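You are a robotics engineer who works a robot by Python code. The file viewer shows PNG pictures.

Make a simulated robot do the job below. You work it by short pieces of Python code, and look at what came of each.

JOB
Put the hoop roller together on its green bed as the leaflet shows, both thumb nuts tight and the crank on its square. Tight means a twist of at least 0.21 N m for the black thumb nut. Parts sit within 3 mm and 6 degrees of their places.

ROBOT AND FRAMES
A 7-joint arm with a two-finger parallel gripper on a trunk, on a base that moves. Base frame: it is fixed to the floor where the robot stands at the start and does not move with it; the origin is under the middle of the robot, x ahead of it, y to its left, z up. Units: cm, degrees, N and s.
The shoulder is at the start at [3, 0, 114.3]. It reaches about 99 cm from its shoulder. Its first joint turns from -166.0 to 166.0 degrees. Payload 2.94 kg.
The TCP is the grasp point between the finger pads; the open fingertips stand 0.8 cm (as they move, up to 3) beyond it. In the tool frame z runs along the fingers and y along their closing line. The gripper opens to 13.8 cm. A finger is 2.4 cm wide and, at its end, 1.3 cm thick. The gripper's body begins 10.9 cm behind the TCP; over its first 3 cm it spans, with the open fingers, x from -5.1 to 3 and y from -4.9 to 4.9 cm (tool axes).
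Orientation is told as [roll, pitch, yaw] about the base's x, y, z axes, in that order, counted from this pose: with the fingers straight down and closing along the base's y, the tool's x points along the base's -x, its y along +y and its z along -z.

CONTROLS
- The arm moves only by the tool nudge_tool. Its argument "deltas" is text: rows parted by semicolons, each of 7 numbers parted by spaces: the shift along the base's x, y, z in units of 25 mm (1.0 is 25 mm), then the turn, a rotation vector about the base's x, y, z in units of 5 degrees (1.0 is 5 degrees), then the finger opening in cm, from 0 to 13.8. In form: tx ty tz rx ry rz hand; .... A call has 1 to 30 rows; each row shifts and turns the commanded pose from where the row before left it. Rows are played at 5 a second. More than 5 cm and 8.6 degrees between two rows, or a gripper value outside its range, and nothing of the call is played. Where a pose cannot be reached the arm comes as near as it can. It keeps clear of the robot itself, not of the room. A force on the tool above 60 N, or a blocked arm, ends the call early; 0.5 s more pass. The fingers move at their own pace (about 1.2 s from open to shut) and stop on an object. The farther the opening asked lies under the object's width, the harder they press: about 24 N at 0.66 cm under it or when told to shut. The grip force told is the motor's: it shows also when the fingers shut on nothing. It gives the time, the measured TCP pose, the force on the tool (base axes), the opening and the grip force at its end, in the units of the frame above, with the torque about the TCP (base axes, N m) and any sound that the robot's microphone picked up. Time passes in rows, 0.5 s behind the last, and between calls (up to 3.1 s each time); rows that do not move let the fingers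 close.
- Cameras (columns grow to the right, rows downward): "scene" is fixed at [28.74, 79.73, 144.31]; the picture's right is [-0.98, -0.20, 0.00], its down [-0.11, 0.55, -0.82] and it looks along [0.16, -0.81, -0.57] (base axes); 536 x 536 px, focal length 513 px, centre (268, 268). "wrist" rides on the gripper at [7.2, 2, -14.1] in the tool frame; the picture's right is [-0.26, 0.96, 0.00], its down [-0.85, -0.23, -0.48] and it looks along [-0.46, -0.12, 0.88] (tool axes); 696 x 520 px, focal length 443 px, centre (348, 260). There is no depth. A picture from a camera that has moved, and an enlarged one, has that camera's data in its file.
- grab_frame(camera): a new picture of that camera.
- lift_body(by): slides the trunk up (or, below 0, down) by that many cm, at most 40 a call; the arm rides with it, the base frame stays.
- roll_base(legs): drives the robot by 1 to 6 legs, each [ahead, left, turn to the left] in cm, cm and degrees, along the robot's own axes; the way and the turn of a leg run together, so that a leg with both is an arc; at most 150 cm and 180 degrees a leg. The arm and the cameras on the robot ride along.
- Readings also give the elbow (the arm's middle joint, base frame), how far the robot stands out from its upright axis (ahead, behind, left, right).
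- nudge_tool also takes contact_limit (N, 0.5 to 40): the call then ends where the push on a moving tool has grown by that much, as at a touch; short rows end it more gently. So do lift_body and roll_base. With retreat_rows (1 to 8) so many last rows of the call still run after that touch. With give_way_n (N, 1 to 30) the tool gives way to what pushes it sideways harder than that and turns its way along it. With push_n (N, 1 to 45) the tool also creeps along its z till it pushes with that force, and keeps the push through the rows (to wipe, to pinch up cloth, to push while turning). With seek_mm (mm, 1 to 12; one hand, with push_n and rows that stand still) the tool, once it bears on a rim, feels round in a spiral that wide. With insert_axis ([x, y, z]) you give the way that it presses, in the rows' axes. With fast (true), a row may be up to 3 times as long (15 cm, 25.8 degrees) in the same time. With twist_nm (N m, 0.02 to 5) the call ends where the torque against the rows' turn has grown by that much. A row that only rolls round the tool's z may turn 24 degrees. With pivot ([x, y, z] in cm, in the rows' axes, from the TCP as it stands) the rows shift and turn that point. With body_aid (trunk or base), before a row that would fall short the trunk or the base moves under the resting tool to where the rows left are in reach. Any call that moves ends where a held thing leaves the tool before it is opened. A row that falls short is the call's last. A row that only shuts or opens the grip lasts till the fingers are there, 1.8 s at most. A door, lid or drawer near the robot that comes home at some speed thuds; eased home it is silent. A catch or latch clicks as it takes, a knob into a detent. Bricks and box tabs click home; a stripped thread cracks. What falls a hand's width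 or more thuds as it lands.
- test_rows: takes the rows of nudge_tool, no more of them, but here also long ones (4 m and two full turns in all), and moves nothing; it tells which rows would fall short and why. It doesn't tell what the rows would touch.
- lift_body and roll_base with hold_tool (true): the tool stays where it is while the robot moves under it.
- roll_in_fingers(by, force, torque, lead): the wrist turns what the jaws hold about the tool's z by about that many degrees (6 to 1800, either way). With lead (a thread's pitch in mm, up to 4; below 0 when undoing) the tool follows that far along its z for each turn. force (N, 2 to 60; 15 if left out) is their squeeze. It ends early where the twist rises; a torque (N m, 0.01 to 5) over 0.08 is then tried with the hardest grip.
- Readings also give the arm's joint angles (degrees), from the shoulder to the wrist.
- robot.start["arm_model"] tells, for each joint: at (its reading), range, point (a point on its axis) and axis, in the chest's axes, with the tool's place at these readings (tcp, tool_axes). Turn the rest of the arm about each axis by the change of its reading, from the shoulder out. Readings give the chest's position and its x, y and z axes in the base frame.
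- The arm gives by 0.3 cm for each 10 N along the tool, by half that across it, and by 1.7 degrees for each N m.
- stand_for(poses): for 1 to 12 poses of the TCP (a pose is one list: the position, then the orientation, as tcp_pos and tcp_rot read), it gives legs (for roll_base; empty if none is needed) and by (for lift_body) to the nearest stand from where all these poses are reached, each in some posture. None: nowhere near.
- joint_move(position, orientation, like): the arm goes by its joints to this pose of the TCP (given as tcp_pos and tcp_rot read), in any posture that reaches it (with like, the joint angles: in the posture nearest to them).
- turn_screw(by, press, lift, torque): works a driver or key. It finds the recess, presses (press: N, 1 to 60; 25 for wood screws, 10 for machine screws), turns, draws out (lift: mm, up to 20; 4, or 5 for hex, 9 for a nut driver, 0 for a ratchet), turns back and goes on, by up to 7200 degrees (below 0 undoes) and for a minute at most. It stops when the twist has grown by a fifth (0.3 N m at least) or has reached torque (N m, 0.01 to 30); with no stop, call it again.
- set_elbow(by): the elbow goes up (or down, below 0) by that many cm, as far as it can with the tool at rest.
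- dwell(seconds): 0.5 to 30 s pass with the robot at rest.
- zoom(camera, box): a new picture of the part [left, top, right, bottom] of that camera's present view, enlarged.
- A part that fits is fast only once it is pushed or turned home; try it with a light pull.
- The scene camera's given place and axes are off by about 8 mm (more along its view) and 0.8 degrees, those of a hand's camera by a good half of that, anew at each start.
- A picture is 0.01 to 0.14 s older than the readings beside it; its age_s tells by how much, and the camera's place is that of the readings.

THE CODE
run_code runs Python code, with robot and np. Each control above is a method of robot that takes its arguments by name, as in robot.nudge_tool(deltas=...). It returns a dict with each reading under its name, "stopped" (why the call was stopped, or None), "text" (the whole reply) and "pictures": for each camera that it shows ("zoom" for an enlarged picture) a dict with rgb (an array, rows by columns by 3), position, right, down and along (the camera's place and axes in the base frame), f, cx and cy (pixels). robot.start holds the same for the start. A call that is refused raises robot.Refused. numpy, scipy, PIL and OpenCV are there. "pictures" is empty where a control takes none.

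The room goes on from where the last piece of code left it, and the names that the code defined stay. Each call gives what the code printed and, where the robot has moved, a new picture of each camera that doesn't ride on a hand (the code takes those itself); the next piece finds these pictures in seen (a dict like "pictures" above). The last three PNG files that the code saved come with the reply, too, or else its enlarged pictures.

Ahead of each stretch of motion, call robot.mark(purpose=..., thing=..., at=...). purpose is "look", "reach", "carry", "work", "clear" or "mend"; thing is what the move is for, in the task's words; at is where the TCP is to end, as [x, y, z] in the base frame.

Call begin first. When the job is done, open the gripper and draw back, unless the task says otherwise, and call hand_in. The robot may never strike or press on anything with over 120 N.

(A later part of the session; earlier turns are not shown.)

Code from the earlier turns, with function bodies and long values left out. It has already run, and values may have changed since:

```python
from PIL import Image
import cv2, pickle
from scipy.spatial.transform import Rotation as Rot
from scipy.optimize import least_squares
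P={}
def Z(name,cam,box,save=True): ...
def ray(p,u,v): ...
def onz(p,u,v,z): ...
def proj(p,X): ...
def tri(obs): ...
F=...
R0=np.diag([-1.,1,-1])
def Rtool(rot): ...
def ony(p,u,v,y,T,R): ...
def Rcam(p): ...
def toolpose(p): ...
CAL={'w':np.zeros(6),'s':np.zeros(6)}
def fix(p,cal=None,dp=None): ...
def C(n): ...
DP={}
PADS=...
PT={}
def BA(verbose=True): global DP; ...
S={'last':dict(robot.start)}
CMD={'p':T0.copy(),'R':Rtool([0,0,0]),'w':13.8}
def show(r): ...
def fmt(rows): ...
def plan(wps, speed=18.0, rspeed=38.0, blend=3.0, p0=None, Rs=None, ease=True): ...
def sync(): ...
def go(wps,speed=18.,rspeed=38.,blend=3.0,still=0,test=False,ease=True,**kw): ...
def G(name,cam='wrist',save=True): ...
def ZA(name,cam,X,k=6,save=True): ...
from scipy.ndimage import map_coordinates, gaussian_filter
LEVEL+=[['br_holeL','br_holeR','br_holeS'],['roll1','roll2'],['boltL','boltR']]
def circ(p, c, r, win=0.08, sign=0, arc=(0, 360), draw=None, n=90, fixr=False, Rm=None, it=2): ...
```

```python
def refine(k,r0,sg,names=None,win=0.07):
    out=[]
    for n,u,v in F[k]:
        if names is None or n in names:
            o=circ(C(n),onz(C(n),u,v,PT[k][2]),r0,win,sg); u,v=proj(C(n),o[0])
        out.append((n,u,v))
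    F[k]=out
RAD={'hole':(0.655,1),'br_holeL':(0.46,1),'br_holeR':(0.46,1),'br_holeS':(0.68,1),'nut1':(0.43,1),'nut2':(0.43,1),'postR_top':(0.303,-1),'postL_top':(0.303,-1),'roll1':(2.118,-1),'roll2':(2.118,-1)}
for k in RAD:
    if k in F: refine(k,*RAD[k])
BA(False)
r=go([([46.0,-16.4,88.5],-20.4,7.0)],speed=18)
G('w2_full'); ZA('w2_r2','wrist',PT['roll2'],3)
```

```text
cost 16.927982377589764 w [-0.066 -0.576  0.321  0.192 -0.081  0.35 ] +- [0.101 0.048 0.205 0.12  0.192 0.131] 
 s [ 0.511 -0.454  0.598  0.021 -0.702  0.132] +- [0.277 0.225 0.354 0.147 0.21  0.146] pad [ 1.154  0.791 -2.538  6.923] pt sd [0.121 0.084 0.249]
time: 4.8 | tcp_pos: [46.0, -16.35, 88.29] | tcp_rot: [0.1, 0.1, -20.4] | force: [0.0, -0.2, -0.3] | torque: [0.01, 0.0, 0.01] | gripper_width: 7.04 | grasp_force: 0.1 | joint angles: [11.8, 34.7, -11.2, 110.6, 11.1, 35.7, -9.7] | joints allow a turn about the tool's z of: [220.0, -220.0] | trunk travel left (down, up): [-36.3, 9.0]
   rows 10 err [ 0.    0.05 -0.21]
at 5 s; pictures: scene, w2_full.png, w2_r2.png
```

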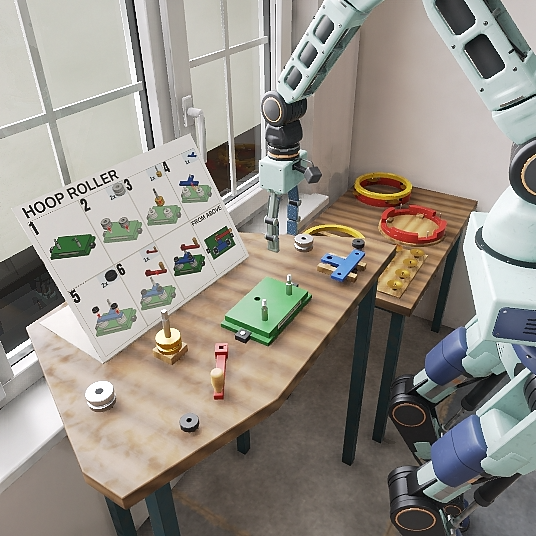

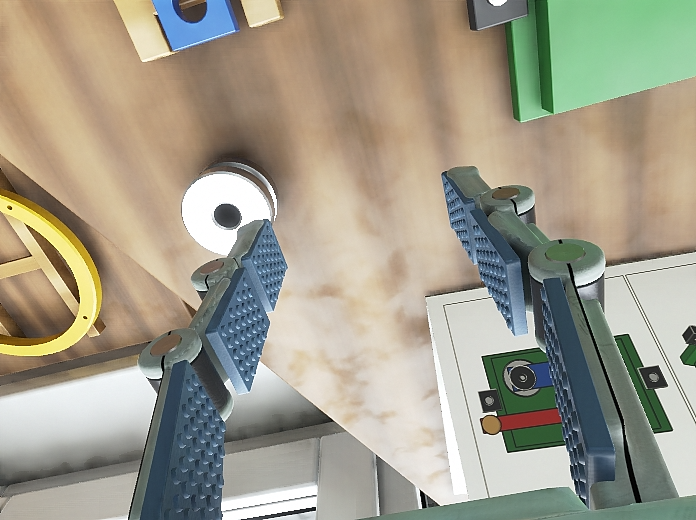

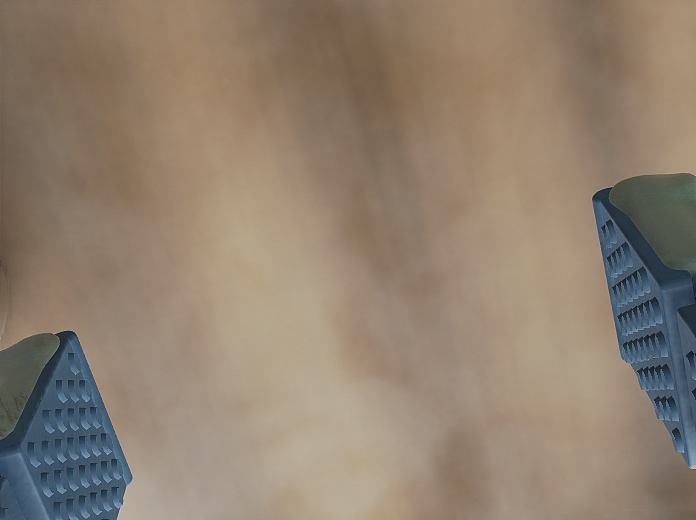

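```python
X=onz(C('w2_full'),227,215,PT['roll2'][2]); print(X)
ZA('w2_r2b','wrist',X,3); ZA('s2_r2','scene',X+[2,3,1],6)
c=C('w2_r2')
for u,v,s in [(76,333,-1),(132,481,-1),(592,196,1),(622,360,1)]: print(ony(c,u,v,s*3.55,c['T'],c['R']))
G('s2_full','scene',False)
d=np.abs(P['s2_full']['rgb'].astype(int)-P['s_full']['rgb'].astype(int)).sum(-1)
Image.fromarray(np.clip(d*2,0,255).astype(np.uint8)).save('diff.png')
```

```text
[ 43.099 -22.357  82.169]
[ 1.112 -3.55   2.812]
[-1.218 -3.55   2.715]
[1.002 3.55  3.18 ]
[-1.448  3.55   3.193]
at 5 s; pictures: w2_r2b.png, s2_r2.png, diff.png
```

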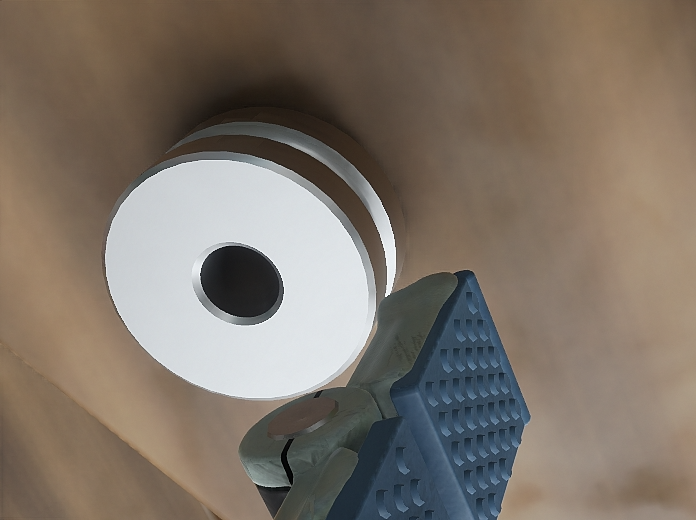

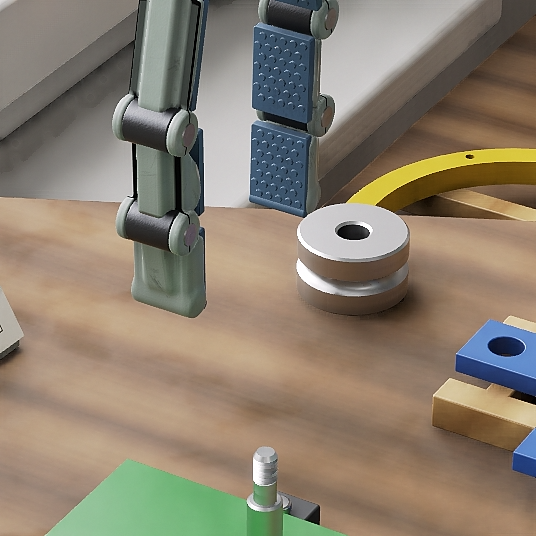

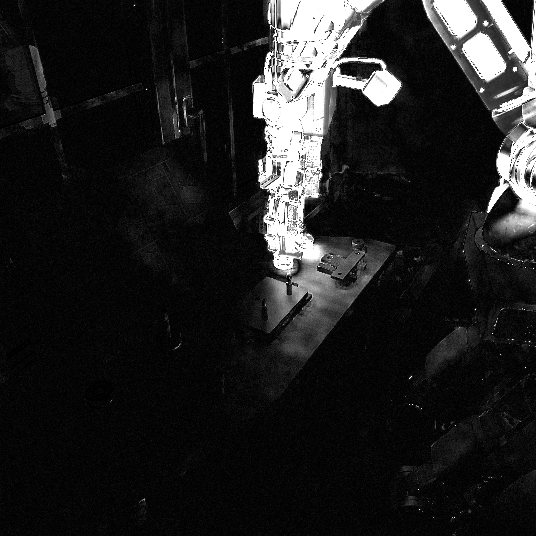

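```python
F['roll2b']=[('w2_r2b',237.5,283.5),('s2_r2',353,231)]
LEVEL[3].append('roll2b'); PT['roll2b']=X; refine('roll2b',2.118,-1,win=0.1)
Z('w2_bed','wrist',[460,0,634,130])
BA()
print(circ(C('w2_r2b'),PT['roll2b'],2.118,0.07,-1),circ(C('w2_r2b'),PT['roll2b']-[0,0,0.08],0.65,0.07,1))
```

```text
cost 18.400065562740874 w [-0.085 -0.587  0.286  0.13   0.036  0.372] +- [0.101 0.042 0.204 0.103 0.177 0.121] 
 s [ 0.637 -0.578  0.528  0.036 -0.632  0.05 ] +- [0.257 0.212 0.35  0.141 0.202 0.128] pad [ 1.154  0.793 -2.547  6.931] pt sd [0.107 0.076 0.25 ]
postR_top [42.279 -2.368 86.734] []
postL_top [45.502  6.3   86.737] []
hole [48.234  0.34  82.067] []
bed_nearL [43.893  9.972 82.07 ] []
bed_nearR [38.656 -4.109 82.063] []
bed_farL [53.282  6.479 82.065] []
bed_farR [48.015 -7.586 82.07 ] []
boltL [48.932  9.733 81.158] []
crank_sq [51.673 14.581 81.497] []
shaft_top [60.93  15.968 89.591] []
roll1 [67.938 28.839 82.258] []
nut1 [52.23  30.912 81.268] []
br_holeL [ 32.965 -11.58   81.871] []
boltR [42.62  -7.223 81.158] []
br_holeR [ 29.732 -20.256  81.87 ] []
br_holeS [ 35.685 -17.527  81.869] []
roll2 [ 45.9   -16.329  82.261] []
roll2b [ 42.351 -24.087  82.263] []
{'w0': array([ 0.031, -0.013,  0.028, -0.026, -0.042,  0.003]), 'w1': array([-0.062,  0.023, -0.038,  0.021,  0.031,  0.002]), 'w2': array([ 0.019, -0.008,  0.007, -0.003, -0.002,  0.005])}
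(array([ 42.346, -24.085,  82.263]), 2.13, 0.0033, 84) (array([ 42.346, -24.068,  82.183]), 0.643, 0.0036, 90)
at 5 s; pictures: w2_bed.png
```

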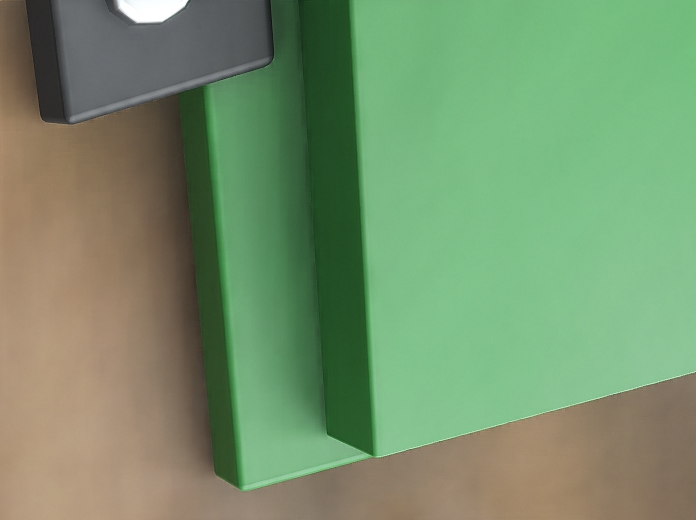

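```python
F['bed_farR']+=[('w2_bed',376,458)]
BA(False)
ZA('w2_r2c','wrist',PT['roll2b'],3,False)
print(circ(C('w2_r2c'),PT['roll2b'],2.125,0.07,-1), circ(C('w2_r2b'),PT['roll2b'],2.125,0.07,-1))
def overlay(n,circles,out='ov.png',k=1,lines=()):
    im=cv2.resize(P[n]['rgb'],None,fx=k,fy=k,interpolation=cv2.INTER_CUBIC).copy(); a=np.linspace(0,2*np.pi,48,endpoint=False)
    for c,r in circles:
        for u,v in proj(C(n),np.array(c)+r*np.c_[np.cos(a),np.sin(a),0*a]): cv2.circle(im,(int(u*k),int(v*k)),1,(255,0,255),-1)
    for A,B in lines:
        for u,v in proj(C(n),np.linspace(A,B,20)): cv2.circle(im,(int(u*k),int(v*k)),1,(0,255,255),-1)
    Image.fromarray(im).save(out)
def zof(n,u,v,c,r):
    # height where the ray meets the near side of an upright cylinder
    o,d=ray(C(n),u,v); e=o[:2]-np.array(c)[:2]; a=d[:2]@d[:2]; b=e@d[:2]; t=(-b-np.sqrt(max(0,b*b-a*(e@e-r*r))))/a; return (o+t*d)[2]
print('roller bottom',zof('s_r1',290,378,PT['roll1'],2.22), zof('s2_r2',352,314,PT['roll2b'],2.22))
print('post shoulder',zof('s_bed',265,323,PT['postL_top'],0.6),'post foot',zof('s_bed',266,382,PT['postL_top'],0.6))
print('bed foot',zof('s_bed',286,518,onz(C('w1_bed'),603,79,80.5),0),zof('s_bed',286,499,onz(C('w1_bed'),603,79,80.5),0))
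print(tri([(C('s_bed'),286,499),(C('w1_bed'),604,79),(C('w0_bed'),602,107)]), tri([(C('s_bed'),286,518),(C('w1_bed'),597,72),(C('w0_bed'),607,96)]))
print('nut',zof('s_n1',200,451,PT['nut1'],1.52))
```

```text
cost 19.292185527212098 w [-0.087 -0.591  0.276  0.128  0.059  0.351] +- [0.099 0.041 0.204 0.098 0.16  0.12 ] 
 s [ 0.609 -0.73   0.462  0.018 -0.623  0.078] +- [0.255 0.179 0.343 0.137 0.196 0.124] pad [ 1.155  0.793 -2.549  6.933] pt sd [0.1   0.061 0.233]
(array([ 42.33 , -24.031,  82.376]), 2.119, 0.0032, 82) (array([ 42.326, -24.03 ,  82.376]), 2.117, 0.0033, 84)
roller bottom 79.93877598247452 79.92862011143737
post shoulder 84.905588874818 post foot 82.25777758634689
bed foot 79.87314304156456 80.74621439061163
(array([43.845, 11.078, 80.761]), [0.033, 0.038, 0.03]) (array([43.807, 11.083, 79.879]), [0.024, 0.017, 0.031])
nut 80.45790482750841
at 5 s; pictures: 055_zoom.png
```

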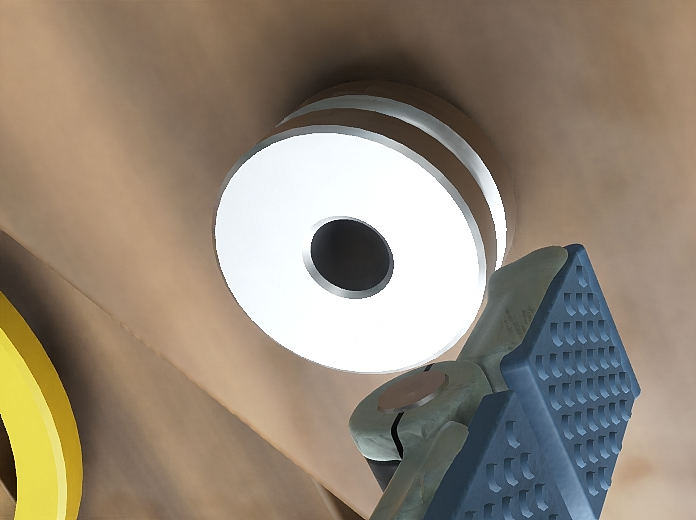

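```python
YAW=-20.4
Xr=PT['roll2b'].copy()
robot.mark(purpose='reach',thing='first steel roller',at=[Xr[0],Xr[1],83.4])
r=go([([Xr[0],Xr[1],87.8],YAW,7.0),([Xr[0],Xr[1],86.5],YAW,7.0)],speed=12,blend=2)
ZA('w3_r','wrist',Xr,3)
o=circ(C('w3_r'),Xr,2.118,0.2,-1,it=3); print(o)
if abs(o[1]-2.118)<0.05 and o[2]<0.012 and np.linalg.norm(o[0]-Xr)<0.25:
    e=np.array(r['tcp_pos'])-CMD['p']
    r=go([([o[0][0]-e[0]*0.5,o[0][1]-e[1]*0.5,83.5],YAW,6.0)],speed=6,contact_limit=8)
    ZA('w4_r','wrist',Xr,2.5); ZA('s4_r','scene',Xr,6)
    c=C('w4_r'); o=circ(c,Xr,2.118,0.2,-1,it=3); print(o, c['R'].T@(o[0]-c['T']))
```

```text
time: 6.9 | tcp_pos: [42.35, -23.97, 86.41] | tcp_rot: [0.0, 0.1, -20.5] | force: [0.2, 0.6, -0.2] | torque: [0.0, -0.02, 0.05] | gripper_width: 7.04 | grasp_force: 0.1 | joint angles: [22.9, 37.1, -10.4, 110.6, 11.5, 33.3, -20.5] | joints allow a turn about the tool's z of: [230.0, -210.0] | trunk travel left (down, up): [-36.3, 9.0]
   rows 7 err [ 0.018  0.061 -0.09 ]
(array([ 42.336, -23.964,  82.376]), 2.121, 0.0003, 90)
time: 8.6 | tcp_pos: [42.37, -23.79, 83.47] | tcp_rot: [0.0, 0.1, -20.4] | force: [0.2, -0.4, -0.3] | torque: [-0.03, 0.0, -0.06] | gripper_width: 6.18 | grasp_force: 0.1 | joint angles: [23.6, 40.8, -9.3, 110.4, 12.3, 29.7, -21.0] | joints allow a turn about the tool's z of: [230.0, -210.0] | trunk travel left (down, up): [-36.3, 9.0]
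   rows 6 err [ 0.043  0.205 -0.03 ]
(array([ 42.342, -23.939,  82.376]), 2.11, 0.0003, 90) [-0.057 -0.033  1.016]
at 9 s; pictures: scene, w3_r.png, w4_r.png, s4_r.png
```

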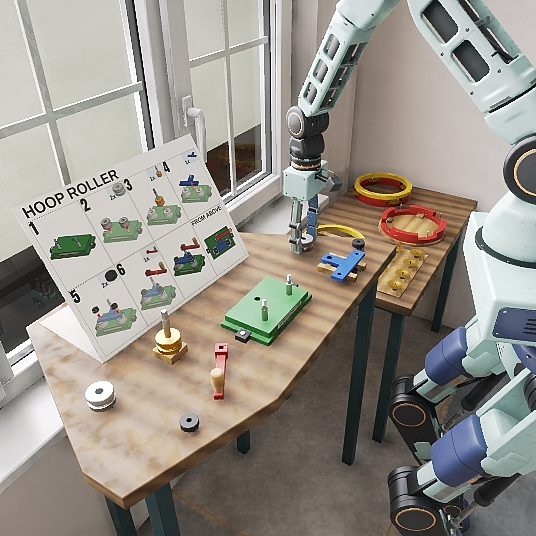

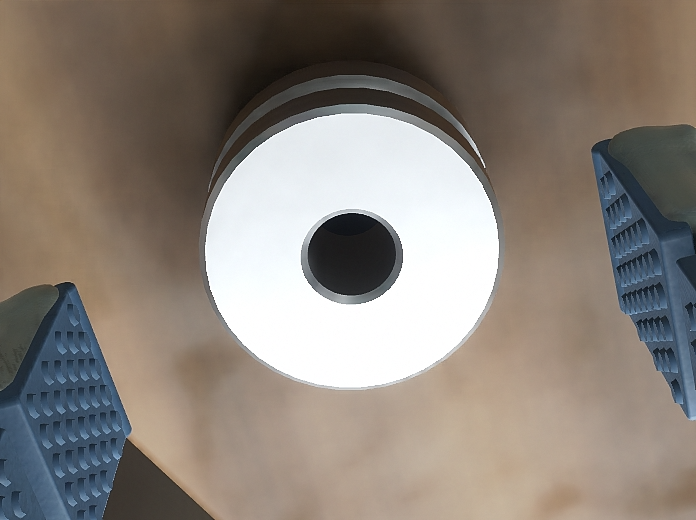

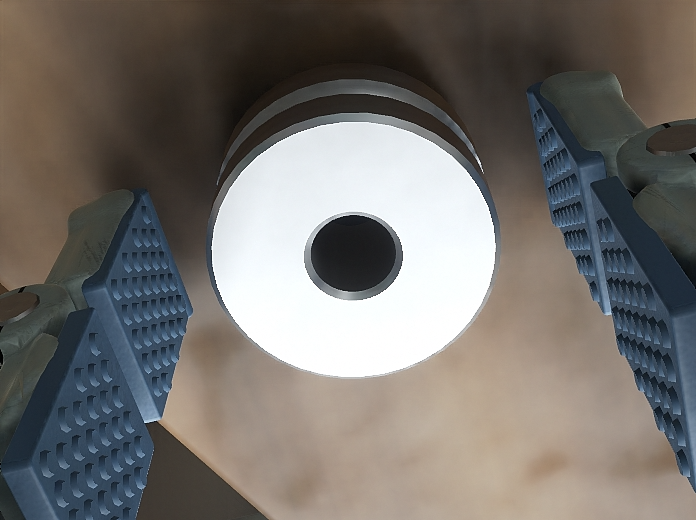

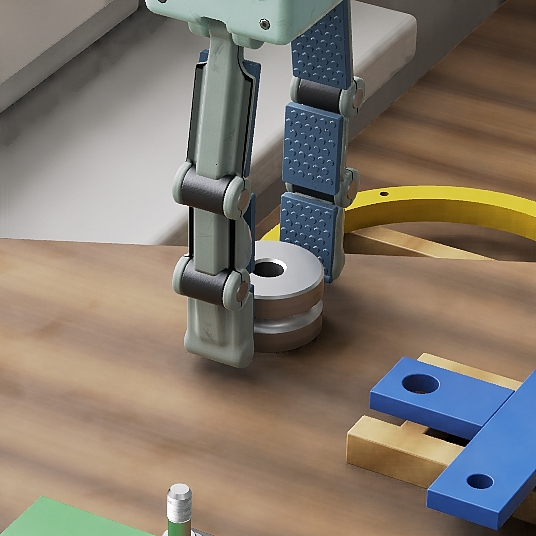

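```python
def grip(w,**kw):
    r=robot.nudge_tool(deltas=fmt([[0]*6+[w]]),**kw); CMD['w']=w; show(r); return r
for n in ['w1_full','w2_full','w3_r','w4_r']: print(n,toolpose(P[n])[0],Rot.from_matrix(toolpose(P[n])[1]@R0).as_euler('xyz',degrees=True))
for n in ['w3_r','w4_r']:
    o=circ(C(n),Xr,2.118,0.15,-1,it=3); F['roll2b'].append((n,*proj(C(n),o[0])))
BA(False); print({k:PT[k] for k in ['postR_top','postL_top','hole','roll2b']})
r=grip(3.6)
ZA('w5_r','wrist',Xr,2.5,False); c=C('w5_r'); o=circ(c,PT['roll2b'],2.118,0.2,-1,it=3); print(o, c['R'].T@(o[0]-c['T']))
if 3.9<r['gripper_width']<4.6:
    pr=PT['postR_top']
    robot.mark(purpose='carry',thing='first steel roller',at=[pr[0],pr[1],85.9])
    r=go([([42.33,-23.0,89.5],YAW,None),([pr[0],pr[1]-6,92.5],YAW,None),([pr[0],pr[1],91.8],YAW,None)],speed=15)
    G('w6_full'); ZA('w6_r','wrist',pr+[0,0,2],2.5); ZA('s6_r','scene',pr,6)
```

```text
w1_full [ 41.495   2.887 101.94 ] [ -0.024   0.067 -11.159]
w2_full [ 45.924 -16.446  88.467] [ -0.065  -0.217 -20.289]
w3_r [ 42.284 -24.01   86.511] [  0.054  -0.12  -20.379]
w4_r [ 42.296 -23.887  83.392] [  0.021  -0.202 -20.309]
cost 19.916749016941647 w [-0.073 -0.591  0.257  0.11   0.044  0.37 ] +- [0.097 0.041 0.204 0.097 0.15  0.116] 
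 s [ 0.601 -0.771  0.424  0.004 -0.661  0.054] +- [0.25  0.174 0.339 0.134 0.184 0.119] pad [ 1.157  0.793 -2.554  6.943] pt sd [0.099 0.058 0.225]
{'postR_top': array([42.229, -2.283, 86.9  ]), 'postL_top': array([45.44 ,  6.349, 86.901]), 'hole': array([48.159,  0.42 , 82.262]), 'roll2b': array([ 42.307, -23.943,  82.466])}
time: 9.8 | tcp_pos: [42.36, -23.79, 83.47] | tcp_rot: [0.0, 0.1, -20.5] | force: [-0.2, 0.1, 0.4] | mean force: [0.02, 0.04, -0.07] | torque: [0.0, 0.02, 0.0] | gripper_width: 4.36 | grasp_force: 23.3 | joint angles: [23.6, 40.8, -9.3, 110.4, 12.3, 29.7, -21.0] | joints allow a turn about the tool's z of: [230.0, -210.0] | trunk travel left (down, up): [-36.3, 9.0]
(array([ 42.306, -23.916,  82.466]), 2.102, 0.0001, 90) [-0.026 -0.02   0.936]
time: 12.7 | tcp_pos: [42.39, -2.05, 91.69] | tcp_rot: [0.0, 0.1, -20.5] | force: [0.3, -0.5, -2.1] | torque: [0.02, 0.02, 0.01] | gripper_width: 4.36 | grasp_force: 23.0 | joint angles: [-6.1, 23.3, -10.5, 123.5, 7.4, 33.8, 10.6] | joints allow a turn about the tool's z of: [210.0, -250.0] | trunk travel left (down, up): [-36.3, 9.0]
   rows 12 err [ 0.161  0.233 -0.11 ]
at 13 s; pictures: scene, w6_full.png, w6_r.png, s6_r.png
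```

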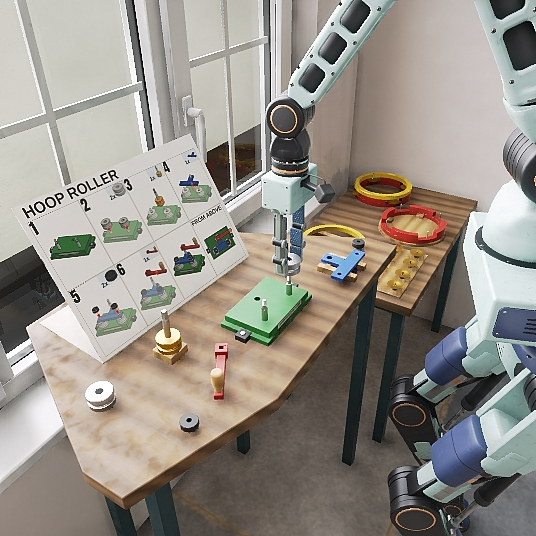

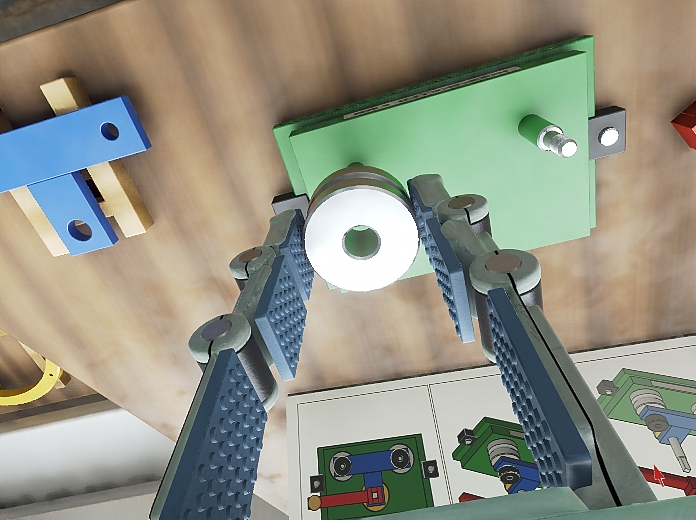

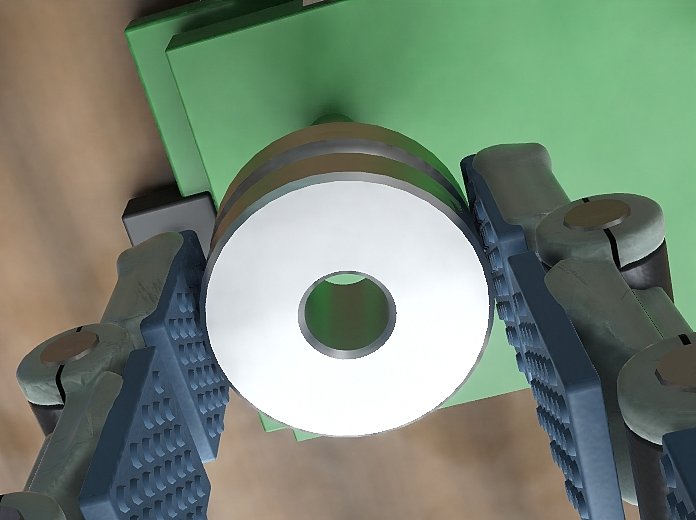

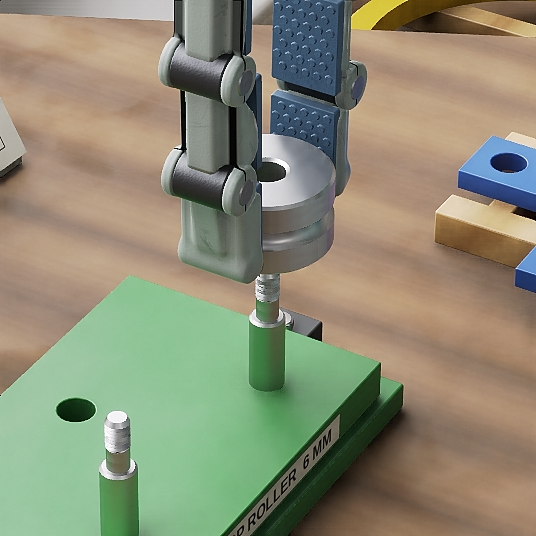

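```python
import inspect
RAD.update(boltL=(0.44,-1),boltR=(0.44,-1))
SIG=(0.06,0.1)
DIST=[('postR_top','postL_top',9.2,0.01)]
def BA(verbose=True):
    keys=[k for k in F if len(F[k])>=2]
    poses=sorted({n.split('_')[0] for k in keys for n,_,_ in F[k] if P[n]['cam']=='wrist'})
    X0=np.concatenate([tri([(C(n),u,v) for n,u,v in F[k]])[0] for k in keys])
    x0=np.concatenate([CAL['w'],CAL['s'],[1.15,0.8,-2.6,6.885],np.concatenate([DP.get(n,np.zeros(6)) for n in poses]),X0])
    def un(x):
        return {'w':x[:6],'s':x[6:12]},x[12:16],{n:x[16+6*i:22+6*i] for i,n in enumerate(poses)},dict(zip(keys,x[16+6*len(poses):].reshape(-1,3)))
    names={n for k in keys for n,_,_ in F[k]}|{a[0] for a in PADS}
    def res(x,rep=False):
        cal,pad,dp,X=un(x); r=[cal['w'][:3]/0.4,cal['w'][3:]/0.4,cal['s'][:3]/0.8,cal['s'][3:]/0.7,[(pad[1]-0.8)/0.1,(pad[3]-6.885)/0.1]]
        for n in poses: r+=[dp[n][:3]/SIG[0],dp[n][3:]/SIG[1]]
        cs={n:fix(P[n],cal,dp.get(n.split('_')[0])) for n in names}
        for k in keys:
            es=[]
            for n,u,v in F[k]:
                e=proj(cs[n],X[k])-[u,v]; r.append(e/(0.4 if k in RAD else 1.0)); es.append((n,e.round(1).tolist()))
            if rep: print(k,X[k],[e for e in es if np.hypot(*e[1])>1.0])
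        for n,u,v,sx,sy,iz in PADS:
            c=cs[n]; e=proj(c,c['T']+c['R']@[sx*pad[0],sy*pad[3],pad[1+iz]])-[u,v]; r.append(e/5)
        for L in LEVEL:
            z=np.array([X[k][2] for k in L if k in X]); r.append((z-z.mean())/0.02)
        for a,b,d,s_ in DIST: r.append([(np.linalg.norm(X[a]-X[b])-d)/s_])
        return np.concatenate(r)
    s=least_squares(res,x0,loss='soft_l1',f_scale=2,max_nfev=15)
    cal,pad,dp,X=un(s.x); CAL.update(cal); PT.update(X); DP.update(dp)
    sd=np.sqrt(np.diag(np.linalg.inv(s.jac.T@s.jac)))
    print('cost',round(s.cost,1),'w',cal['w'],'+-',sd[:6],'\n s',cal['s'],'pad',pad)
    if verbose: res(s.x,True); print(dp)
def addobs(tag,keys,k=5):
    for key in keys:
        n=f'{tag}_{key}'; ZA(n,'wrist',PT[key],k,False); r0,sg=RAD[key]
        try:
            o=circ(C(n),PT[key],r0,0.16,sg,it=2,fixr=True); o=circ(C(n),o[0],r0,0.05,sg)
        except Exception as e: print(key,'fail'); continue
        good=abs(o[1]-r0)<0.025 and o[2]<0.008 and o[3]>70
        print(key,o,o[0]-PT[key],good)
        if good: F[key]=[a for a in F[key] if a[0]!=n]+[(n,*proj(C(n),o[0]))]
RAD['roll2b']=RAD['roll2']=RAD['roll1']=(2.1,-1)
for k in ['boltL','boltR']:
    refine(k,*RAD[k]); print([circ(C(n),PT[k],0.44,0.07,-1)[1:] for n,_,_ in F[k]])
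addobs('w6',['postL_top','boltL','br_holeL','br_holeS'])
F['bed_nearR']+=[('w6_r',165,51)]; F['bed_farR']+=[('w6_r',298,441)]
BA()
def held(n,guess,r,sg=-1,win=0.15,**kw):
    # tool-frame centre of a held circle of known radius
    c=C(n); X=c['T']+c['R']@np.array(guess,float)
    o=circ(c,X,r,win,sg,it=2,Rm=c['R'],**kw); o=circ(c,o[0],o[1],0.05,sg,Rm=c['R'],**kw)
    X=c['position']+(o[0]-c['position'])*r/o[1]
    return c['R'].T@(X-c['T']),X,o[1:]
h=held('w6_r',[0,0,0.94],2.1); print(h, held('w5_r',[0,0,0.94],2.1))
c=C('w6_r'); print('tool z',c['R'][:,2], 'T',c['T'])
print('scene',circ(C('s6_r'),h[1],2.1,0.1,0,arc=(100,275)), circ(C('s6_r'),h[1]-[0,0,2.45],2.2,0.1,0,arc=(100,180),fixr=True))
print('offset',PT['postR_top']-h[1])
Image.fromarray(np.zeros((8,8,3),np.uint8)).save('z.png')
```

```text
[(0.44, 0.0105, 90), (0.449, 0.0068, 90), (0.446, 0.007, 90)]
[(0.446, 0.0065, 90), (0.436, 0.0067, 90)]
postL_top (array([45.425,  6.239, 86.901]), 0.302, 0.0025, 90) [-0.016 -0.11   0.   ] True
boltL (array([48.873,  9.674, 81.348]), 0.438, 0.0073, 90) [ 0.017 -0.099  0.   ] True
br_holeL (array([ 32.881, -11.604,  82.082]), 0.46, 0.0026, 90) [-0.072 -0.165  0.   ] True
br_holeS (array([ 35.602, -17.531,  82.081]), 0.682, 0.0052, 90) [-0.06  -0.178  0.   ] True
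cost 19.0 w [-0.06  -0.584  0.207  0.104  0.087  0.392] +- [0.097 0.039 0.204 0.088 0.148 0.113] 
 s [ 0.564 -0.906  0.518  0.039 -0.665  0.044] pad [ 1.16   0.796 -2.564  6.965]
postR_top [42.172 -2.3   86.996] []
postL_top [45.384  6.322 86.998] []
hole [48.094  0.404 82.369] []
bed_nearL [43.78   9.989 82.371] []
bed_nearR [38.561 -4.024 82.363] []
bed_farL [53.119  6.509 82.366] [('w0_bed', [-0.7, 0.9])]
bed_farR [47.88  -7.474 82.374] [('s_bed', [-1.0, 0.1])]
boltL [48.817  9.744 81.457] []
crank_sq [51.513 14.593 81.828] []
shaft_top [60.718 15.973 89.886] []
roll1 [67.712 28.756 82.565] []
nut1 [52.07  30.838 81.602] []
br_holeL [ 32.899 -11.435  82.19 ] []
boltR [42.533 -7.12  81.454] []
br_holeR [ 29.69  -20.045  82.19 ] []
br_holeS [ 35.606 -17.337  82.186] []
roll2 [ 45.768 -16.183  82.567] []
roll2b [ 42.259 -23.915  82.574] []
{'w0': array([ 0.033, -0.051,  0.033, -0.076, -0.091, -0.014]), 'w1': array([-0.08 ,  0.011,  0.005,  0.07 ,  0.035,  0.008]), 'w2': array([ 0.001, -0.007, -0.002, -0.007,  0.001,  0.013]), 'w3': array([-0.001, -0.   , -0.   , -0.   ,  0.   ,  0.   ]), 'w4': array([-0.   , -0.028,  0.007, -0.001,  0.   ,  0.   ]), 'w6': array([ 0.033,  0.094, -0.048, -0.013,  0.012,  0.015])}
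(array([-0.004, -0.015,  0.898]), array([42.262, -2.266, 90.834]), (2.106, 0.0025, 90)) (array([-0.002, -0.015,  0.898]), array([ 42.285, -23.903,  82.504]), (2.106, 0.0025, 90))
tool z [ 0.002 -0.002 -1.   ] T [42.261 -2.25  91.732]
scene (array([42.256, -2.278, 90.834]), 2.096, 0.0083, 90) (array([42.258, -2.173, 88.384]), 2.2, 0.0064, 89)
offset [-0.09  -0.033 -3.838]
at 13 s; pictures: z.png
```

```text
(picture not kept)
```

```python
def rel(d,rot=None,w=None,**kw): return go([(CMD['p']+np.array(d,float),rot,w)],**kw)
p0=CMD['p'].copy()
r=go([(p0+[-0.085,-0.03,-1.0],None,None),(p0+[-0.085,-0.03,-5.95],None,None)],speed=4,contact_limit=8)
ZA('w7_r','wrist',PT['postR_top']-[0,0,2],2.5); ZA('s7_r','scene',PT['postR_top']-[0,0,2],6)
print(held('w7_r',[0,0,0.9],2.1))
```

```text
time: 15.5 | tcp_pos: [42.21, -2.22, 85.81] | tcp_rot: [0.0, 0.1, -20.5] | force: [-0.7, 1.2, -0.1] | torque: [-0.02, 0.02, 0.01] | gripper_width: 4.36 | grasp_force: 24.1 | joint angles: [-3.7, 31.4, -8.0, 124.2, 9.9, 25.0, 8.2] | joints allow a turn about the tool's z of: [210.0, -250.0] | trunk travel left (down, up): [-36.3, 9.0]
   rows 10 err [ 0.066  0.093 -0.04 ]
(array([-0.007, -0.014,  0.9  ]), array([42.244, -2.401, 85.052]), (2.1, 0.0026, 90))
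at 16 s; pictures: scene, w7_r.png, s7_r.png
```

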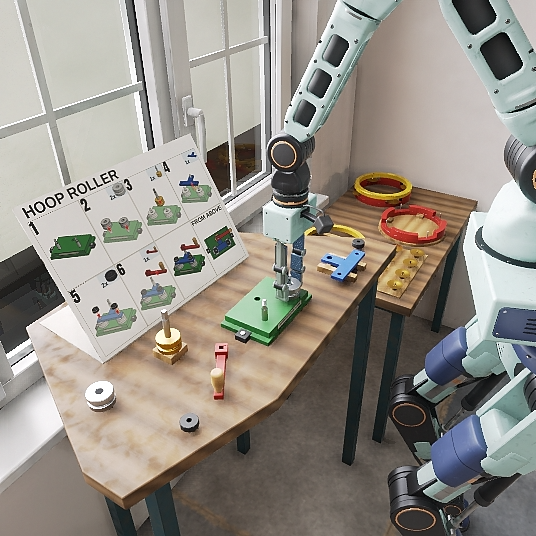

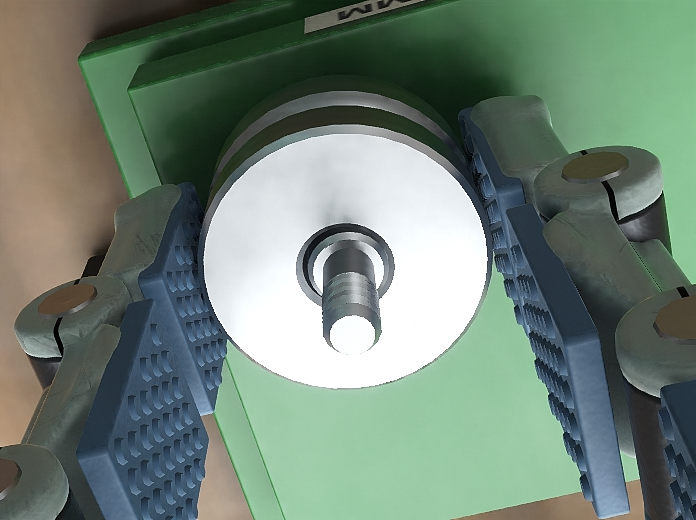

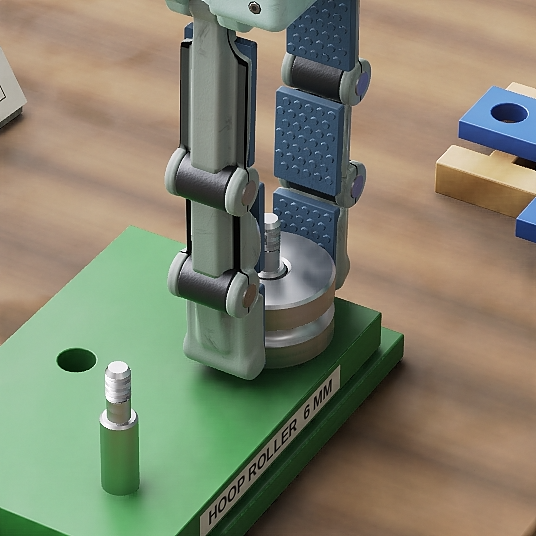

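```python
for uv in [(249,257),(104,363)]: print('leaflet',onz(C('s_full'),*uv,80))
X1=PT['roll1']; p0=CMD['p'].copy()
go([(p0+[0,0,7.5],None,None),([56,17,96.5],None,None),([X1[0]-1.5,X1[1]-1.5,94],None,None),([X1[0],X1[1],87.5],None,None),([X1[0],X1[1],83.5],None,None)],test=True)
AM=robot.start['arm_model']
def fk(q,chest=np.array([0,0,114.3])):
    pts=np.array(AM['point']+[AM['tcp']],float); ax=np.array(AM['axis'],float); R=np.array(AM['tool_axes']).T
    for i in range(7):
        M=Rot.from_rotvec(ax[i]/np.linalg.norm(ax[i])*np.radians(q[i]-AM['at'][i])).as_matrix()
        pts[i+1:]=(pts[i+1:]-pts[i])@M.T+pts[i]; ax[i+1:]=ax[i+1:]@M.T; R=M@R
    return pts+chest,R
pts,R=fk(S['last']['joint angles']); print(pts[-1],Rot.from_matrix(R@R0).as_euler('xyz',degrees=True),S['last']['chest position'])
for e in [2,10,20,30,40]:
    pts,_=fk([0,0,0,e,0,0,0]); print(e,np.linalg.norm(pts[5]-pts[1]))
print(np.linalg.norm(np.array([X1[0]-3,X1[1],83.5+27.2-114.3])))
```

```text
leaflet [ 54.12  -17.591  80.   ]
leaflet [71.523 20.524 80.   ]
19 every row is in reach
[42.175 -2.245 85.761] [ -0.001   0.029 -20.338] [-0.01, 0.03, 114.31]
2 71.10222164606115
10 71.31966293809035
20 71.10297889929248
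30 70.34526603416707
40 69.05229453403284
70.90471731241504
at 16 s; pictures: scene
```

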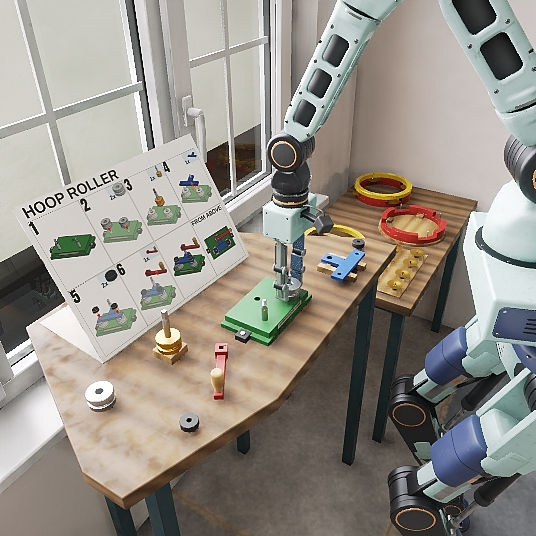

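```python
def go(wps,speed=18.,rspeed=38.,blend=3.0,still=0,test=False,ease=True,pre=None,**kw):
    w_old=CMD['w']
    if pre is not None: CMD['w']=pre
    rows,p,R,w=plan(wps,speed,rspeed,blend,ease=ease)
    if pre is not None: rows=[[0]*6+[pre]]+rows
    rows+=[[0]*6+[w]]*still
    if test: CMD['w']=w_old; print(len(rows),robot.test_rows(deltas=fmt(rows))['text']); return
    r=robot.nudge_tool(deltas=fmt(rows),**kw); show(r)
    CMD.update(p=p,R=R,w=w)
    pts,Rf=fk(r['joint angles'],np.array([0,0,r['chest position'][2]]))
    print('   rows',len(rows),'cmd',p,'err',np.array(r['tcp_pos'])-p,'fk err',pts[-1]-p,np.degrees(Rot.from_matrix(Rf@R.T).as_rotvec()))
    if r['stopped']: sync()
    return r
p0=CMD['p'].copy()
robot.mark(purpose='clear',thing='first steel roller',at=list(p0+[0,0,5.5]))
r=go([(p0+[0,0,5.5],None,7.0)],speed=14,pre=6.2)
RT=Rtool([0,-6,YAW]); g1=np.array([X1[0],X1[1],83.55]); g1[:2]-=2.1*RT[:2,2]
robot.mark(purpose='reach',thing='second steel roller',at=list(g1))
r=go([([52,10,96],[0,-3,YAW],None),([g1[0]-2,g1[1]-2,95.5],RT,None),(g1+[0,0,4.5],None,None)],speed=20,blend=4)
G('w8_full'); ZA('w8_r','wrist',X1,3)
print(circ(C('w8_r'),X1,2.1,0.25,-1,it=3),X1)
```

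```text
time: 18.1 | tcp_pos: [42.11, -2.12, 91.29] | tcp_rot: [0.1, 0.0, -20.5] | force: [1.0, -0.5, 0.0] | torque: [-0.01, 0.01, -0.02] | gripper_width: 7.03 | grasp_force: 0.1 | joint angles: [-5.8, 23.7, -10.2, 123.8, 7.6, 32.9, 10.4] | joints allow a turn about the tool's z of: [210.0, -250.0] | trunk travel left (down, up): [-36.3, 9.0]
   rows 6 cmd [42.144 -2.313 91.35 ] err [-0.034  0.193 -0.06 ] fk err [ 0.141  0.183 -0.122] [ 0.027 -0.161  0.056]
time: 21.5 | tcp_pos: [67.58, 28.98, 87.89] | tcp_rot: [0.0, -5.9, -20.3] | force: [0.3, 0.1, 0.6] | torque: [-0.04, 0.01, -0.05] | gripper_width: 7.03 | grasp_force: 0.0 | joint angles: [-29.5, 69.4, -10.6, 41.3, 6.1, 65.6, 44.2] | joints allow a turn about the tool's z of: [140.0, -230.0] | trunk travel left (down, up): [-36.3, 9.0]
   rows 14 cmd [67.506 28.832 88.05 ] err [ 0.074  0.148 -0.16 ] fk err [ 0.112  0.162 -0.139] [-0.017  0.021 -0.042]
(array([67.735, 28.73 , 82.565]), 2.095, 0.0003, 90) [67.712 28.756 82.565]
at 21 s; pictures: scene, w8_full.png, w8_r.png
```

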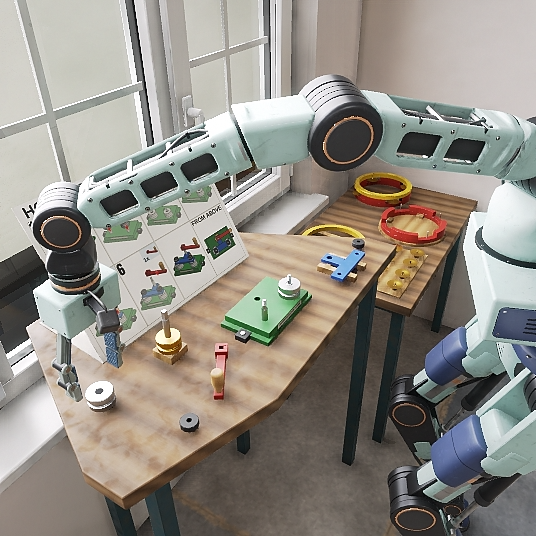

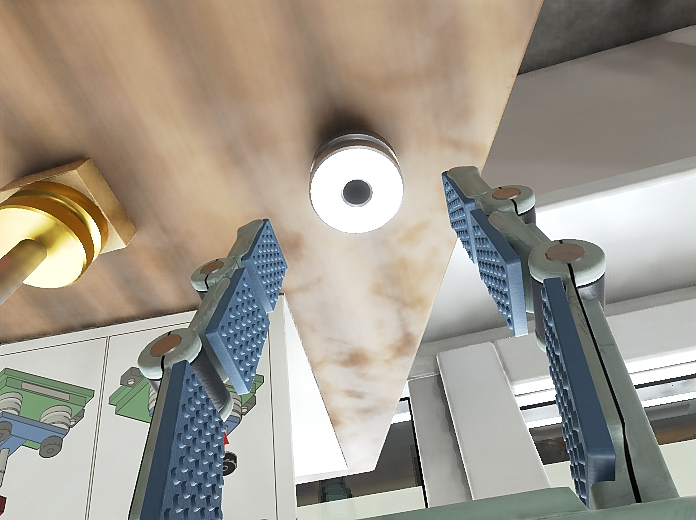

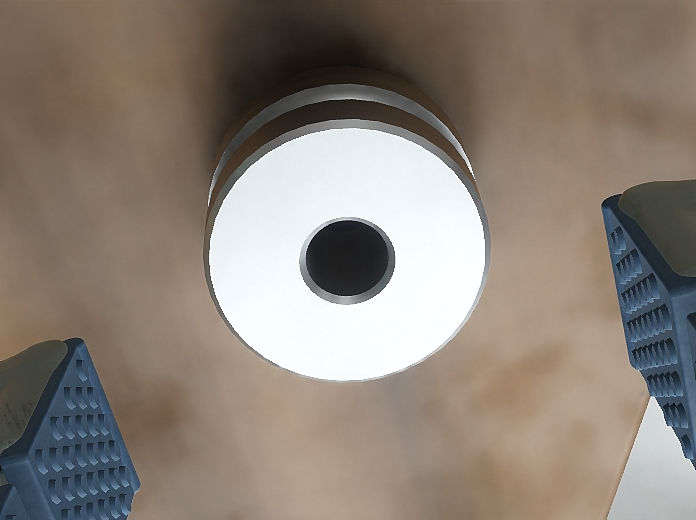

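```python
def meas():
    r=S['last']; pts,Rf=fk(r['joint angles'],np.array([0,0,114.3+(-36.3-r['trunk travel left (down, up)'][0])]))
    return 0.65*pts[-1]+0.35*np.array(r['tcp_pos']),Rf
OFF=np.array([-0.04,-0.08,0.04])   # picture frame minus readings
def sync():
    p,R=meas(); CMD['p']=p+OFF; CMD['R']=R
c=C('w8_r'); print(c['T']-meas()[0])
o=circ(c,X1,2.1,0.25,-1,it=3); F['roll1'].append(('w8_r',*proj(c,o[0])))
sync()
g1=np.array([o[0][0],o[0][1],83.6]); g1[:2]-=2.1*RT[:2,2]
r=go([(g1,RT,6.0)],speed=7)
ZA('w9_r','wrist',X1,2.5,False); c=C('w9_r'); o=circ(c,X1,2.1,0.25,-1,it=3); loc=c['R'].T@(o[0]-c['T']); print(o,loc)
if abs(o[1]-2.1)<0.04 and o[2]<0.01 and np.hypot(*loc[:2])<0.3:
    r=grip(3.6)
    ZA('w10_r','wrist',X1,2.5,False); c=C('w10_r'); o=circ(c,X1,2.1,0.25,-1,it=3); print(o,c['R'].T@(o[0]-c['T']))
    pl=PT['postL_top']; d=c['T']-o[0]
    robot.mark(purpose='carry',thing='second steel roller',at=[pl[0]+d[0],pl[1]+d[1],86.0])
    sync(); p0=CMD['p'].copy()
    r=go([(p0+[-2,0,9],RT,None),([56,21,95.3],RT,None),([pl[0]+3,pl[1]+4,94],RT,None),([pl[0]+d[0],pl[1]+d[1],91.9],RT,None)],speed=17,blend=4)
    G('w11_full'); ZA('w11_r','wrist',pl+[0,0,2],2.5); ZA('s11_r','scene',pl,6)
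```

```text
[-0.043 -0.161  0.   ]
time: 23.3 | tcp_pos: [67.52, 29.01, 83.58] | tcp_rot: [0.0, -5.9, -20.3] | force: [0.4, 0.0, -0.6] | torque: [0.03, 0.02, 0.0] | gripper_width: 5.93 | grasp_force: 0.1 | joint angles: [-29.3, 73.1, -10.3, 41.2, 6.3, 62.1, 44.3] | joints allow a turn about the tool's z of: [140.0, -230.0] | trunk travel left (down, up): [-36.3, 9.0]
   rows 6 cmd [67.529 28.807 83.6  ] err [-0.009  0.203 -0.02 ] fk err [-0.003  0.077 -0.095] [ 0.04   0.164 -0.05 ]
(array([67.798, 28.644, 82.565]), 2.103, 0.0003, 90) [-0.144  0.071  1.053]
time: 24.5 | tcp_pos: [67.53, 29.04, 83.6] | tcp_rot: [0.0, -5.9, -20.3] | force: [-0.3, 0.7, 0.7] | mean force: [0.34, 0.28, 0.29] | torque: [0.01, -0.03, -0.02] | gripper_width: 4.35 | grasp_force: 23.7 | joint angles: [-29.3, 73.1, -10.3, 41.1, 6.3, 62.1, 44.3] | joints allow a turn about the tool's z of: [140.0, -230.0] | trunk travel left (down, up): [-36.3, 9.0]
(array([67.769, 28.588, 82.565]), 2.103, 0.0002, 90) [-0.139 -0.015  1.074]
time: 27.9 | tcp_pos: [45.17, 6.36, 91.66] | tcp_rot: [0.0, -5.9, -20.3] | force: [0.1, -0.1, -2.7] | torque: [-0.01, 0.01, 0.02] | gripper_width: 4.35 | grasp_force: 22.7 | joint angles: [-21.2, 24.3, -12.3, 121.9, 4.2, 29.2, 27.0] | joints allow a turn about the tool's z of: [200.0, -260.0] | trunk travel left (down, up): [-36.3, 9.0]
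   rows 15 cmd [45.154  6.426 91.9  ] err [ 0.016 -0.066 -0.24 ] fk err [ 0.023 -0.04  -0.111] [0.061 0.034 0.007]
at 28 s; pictures: scene, w11_full.png, w11_r.png, s11_r.png
```

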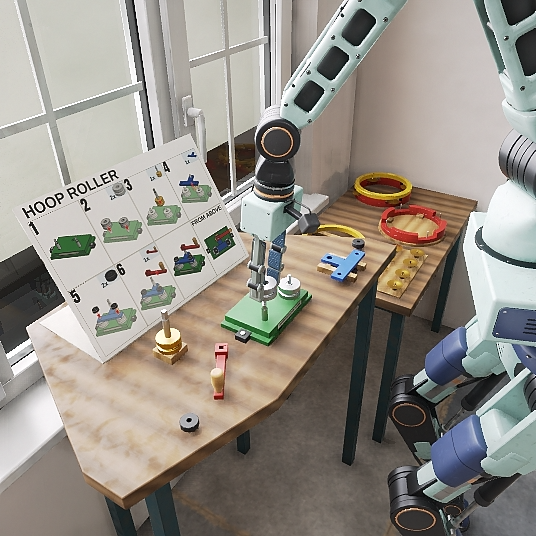

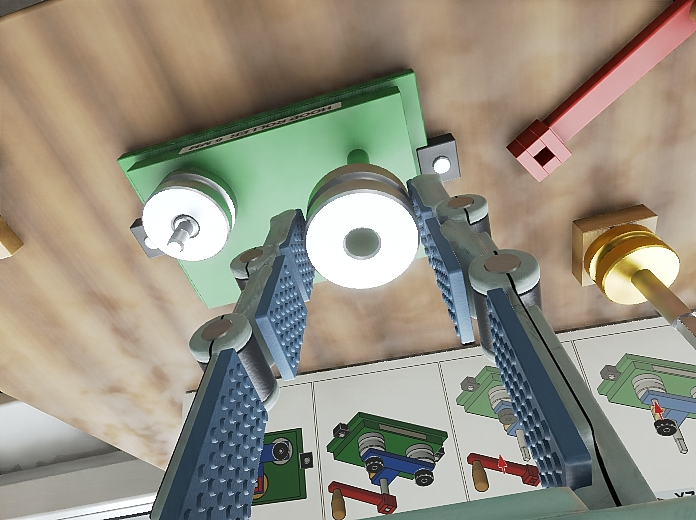

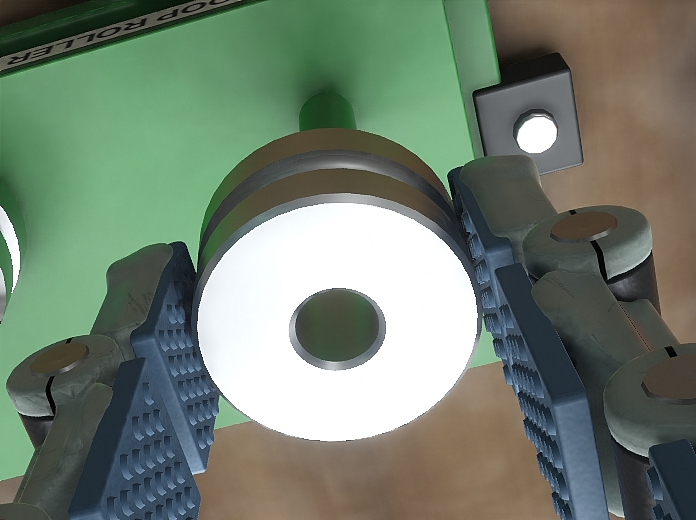

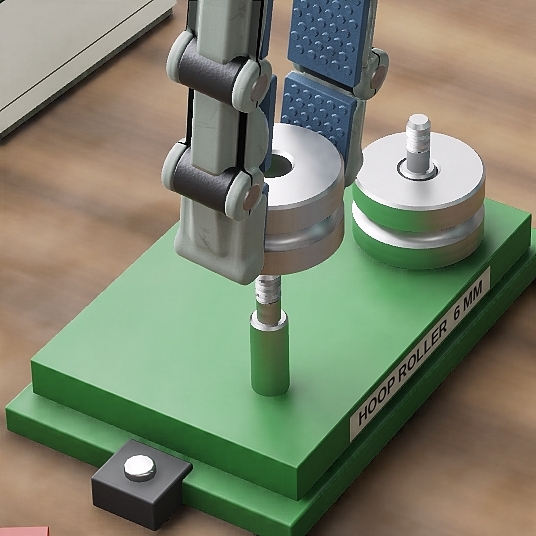

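```python
addobs('w11',['postR_top','boltL'])
Z('w11_bed','wrist',[110,60,460,322]); Z('w11_hub','wrist',[480,105,596,192]); Z('w11_br','wrist',[522,200,696,345])
```

```text
postR_top (array([42.307, -2.462, 86.996]), 0.3, 0.0025, 64) [ 0.135 -0.162  0.   ] False
boltL (array([48.941,  9.603, 81.457]), 0.439, 0.0073, 90) [ 0.124 -0.141  0.   ] True
at 28 s; pictures: w11_bed.png, w11_hub.png, w11_br.png
```

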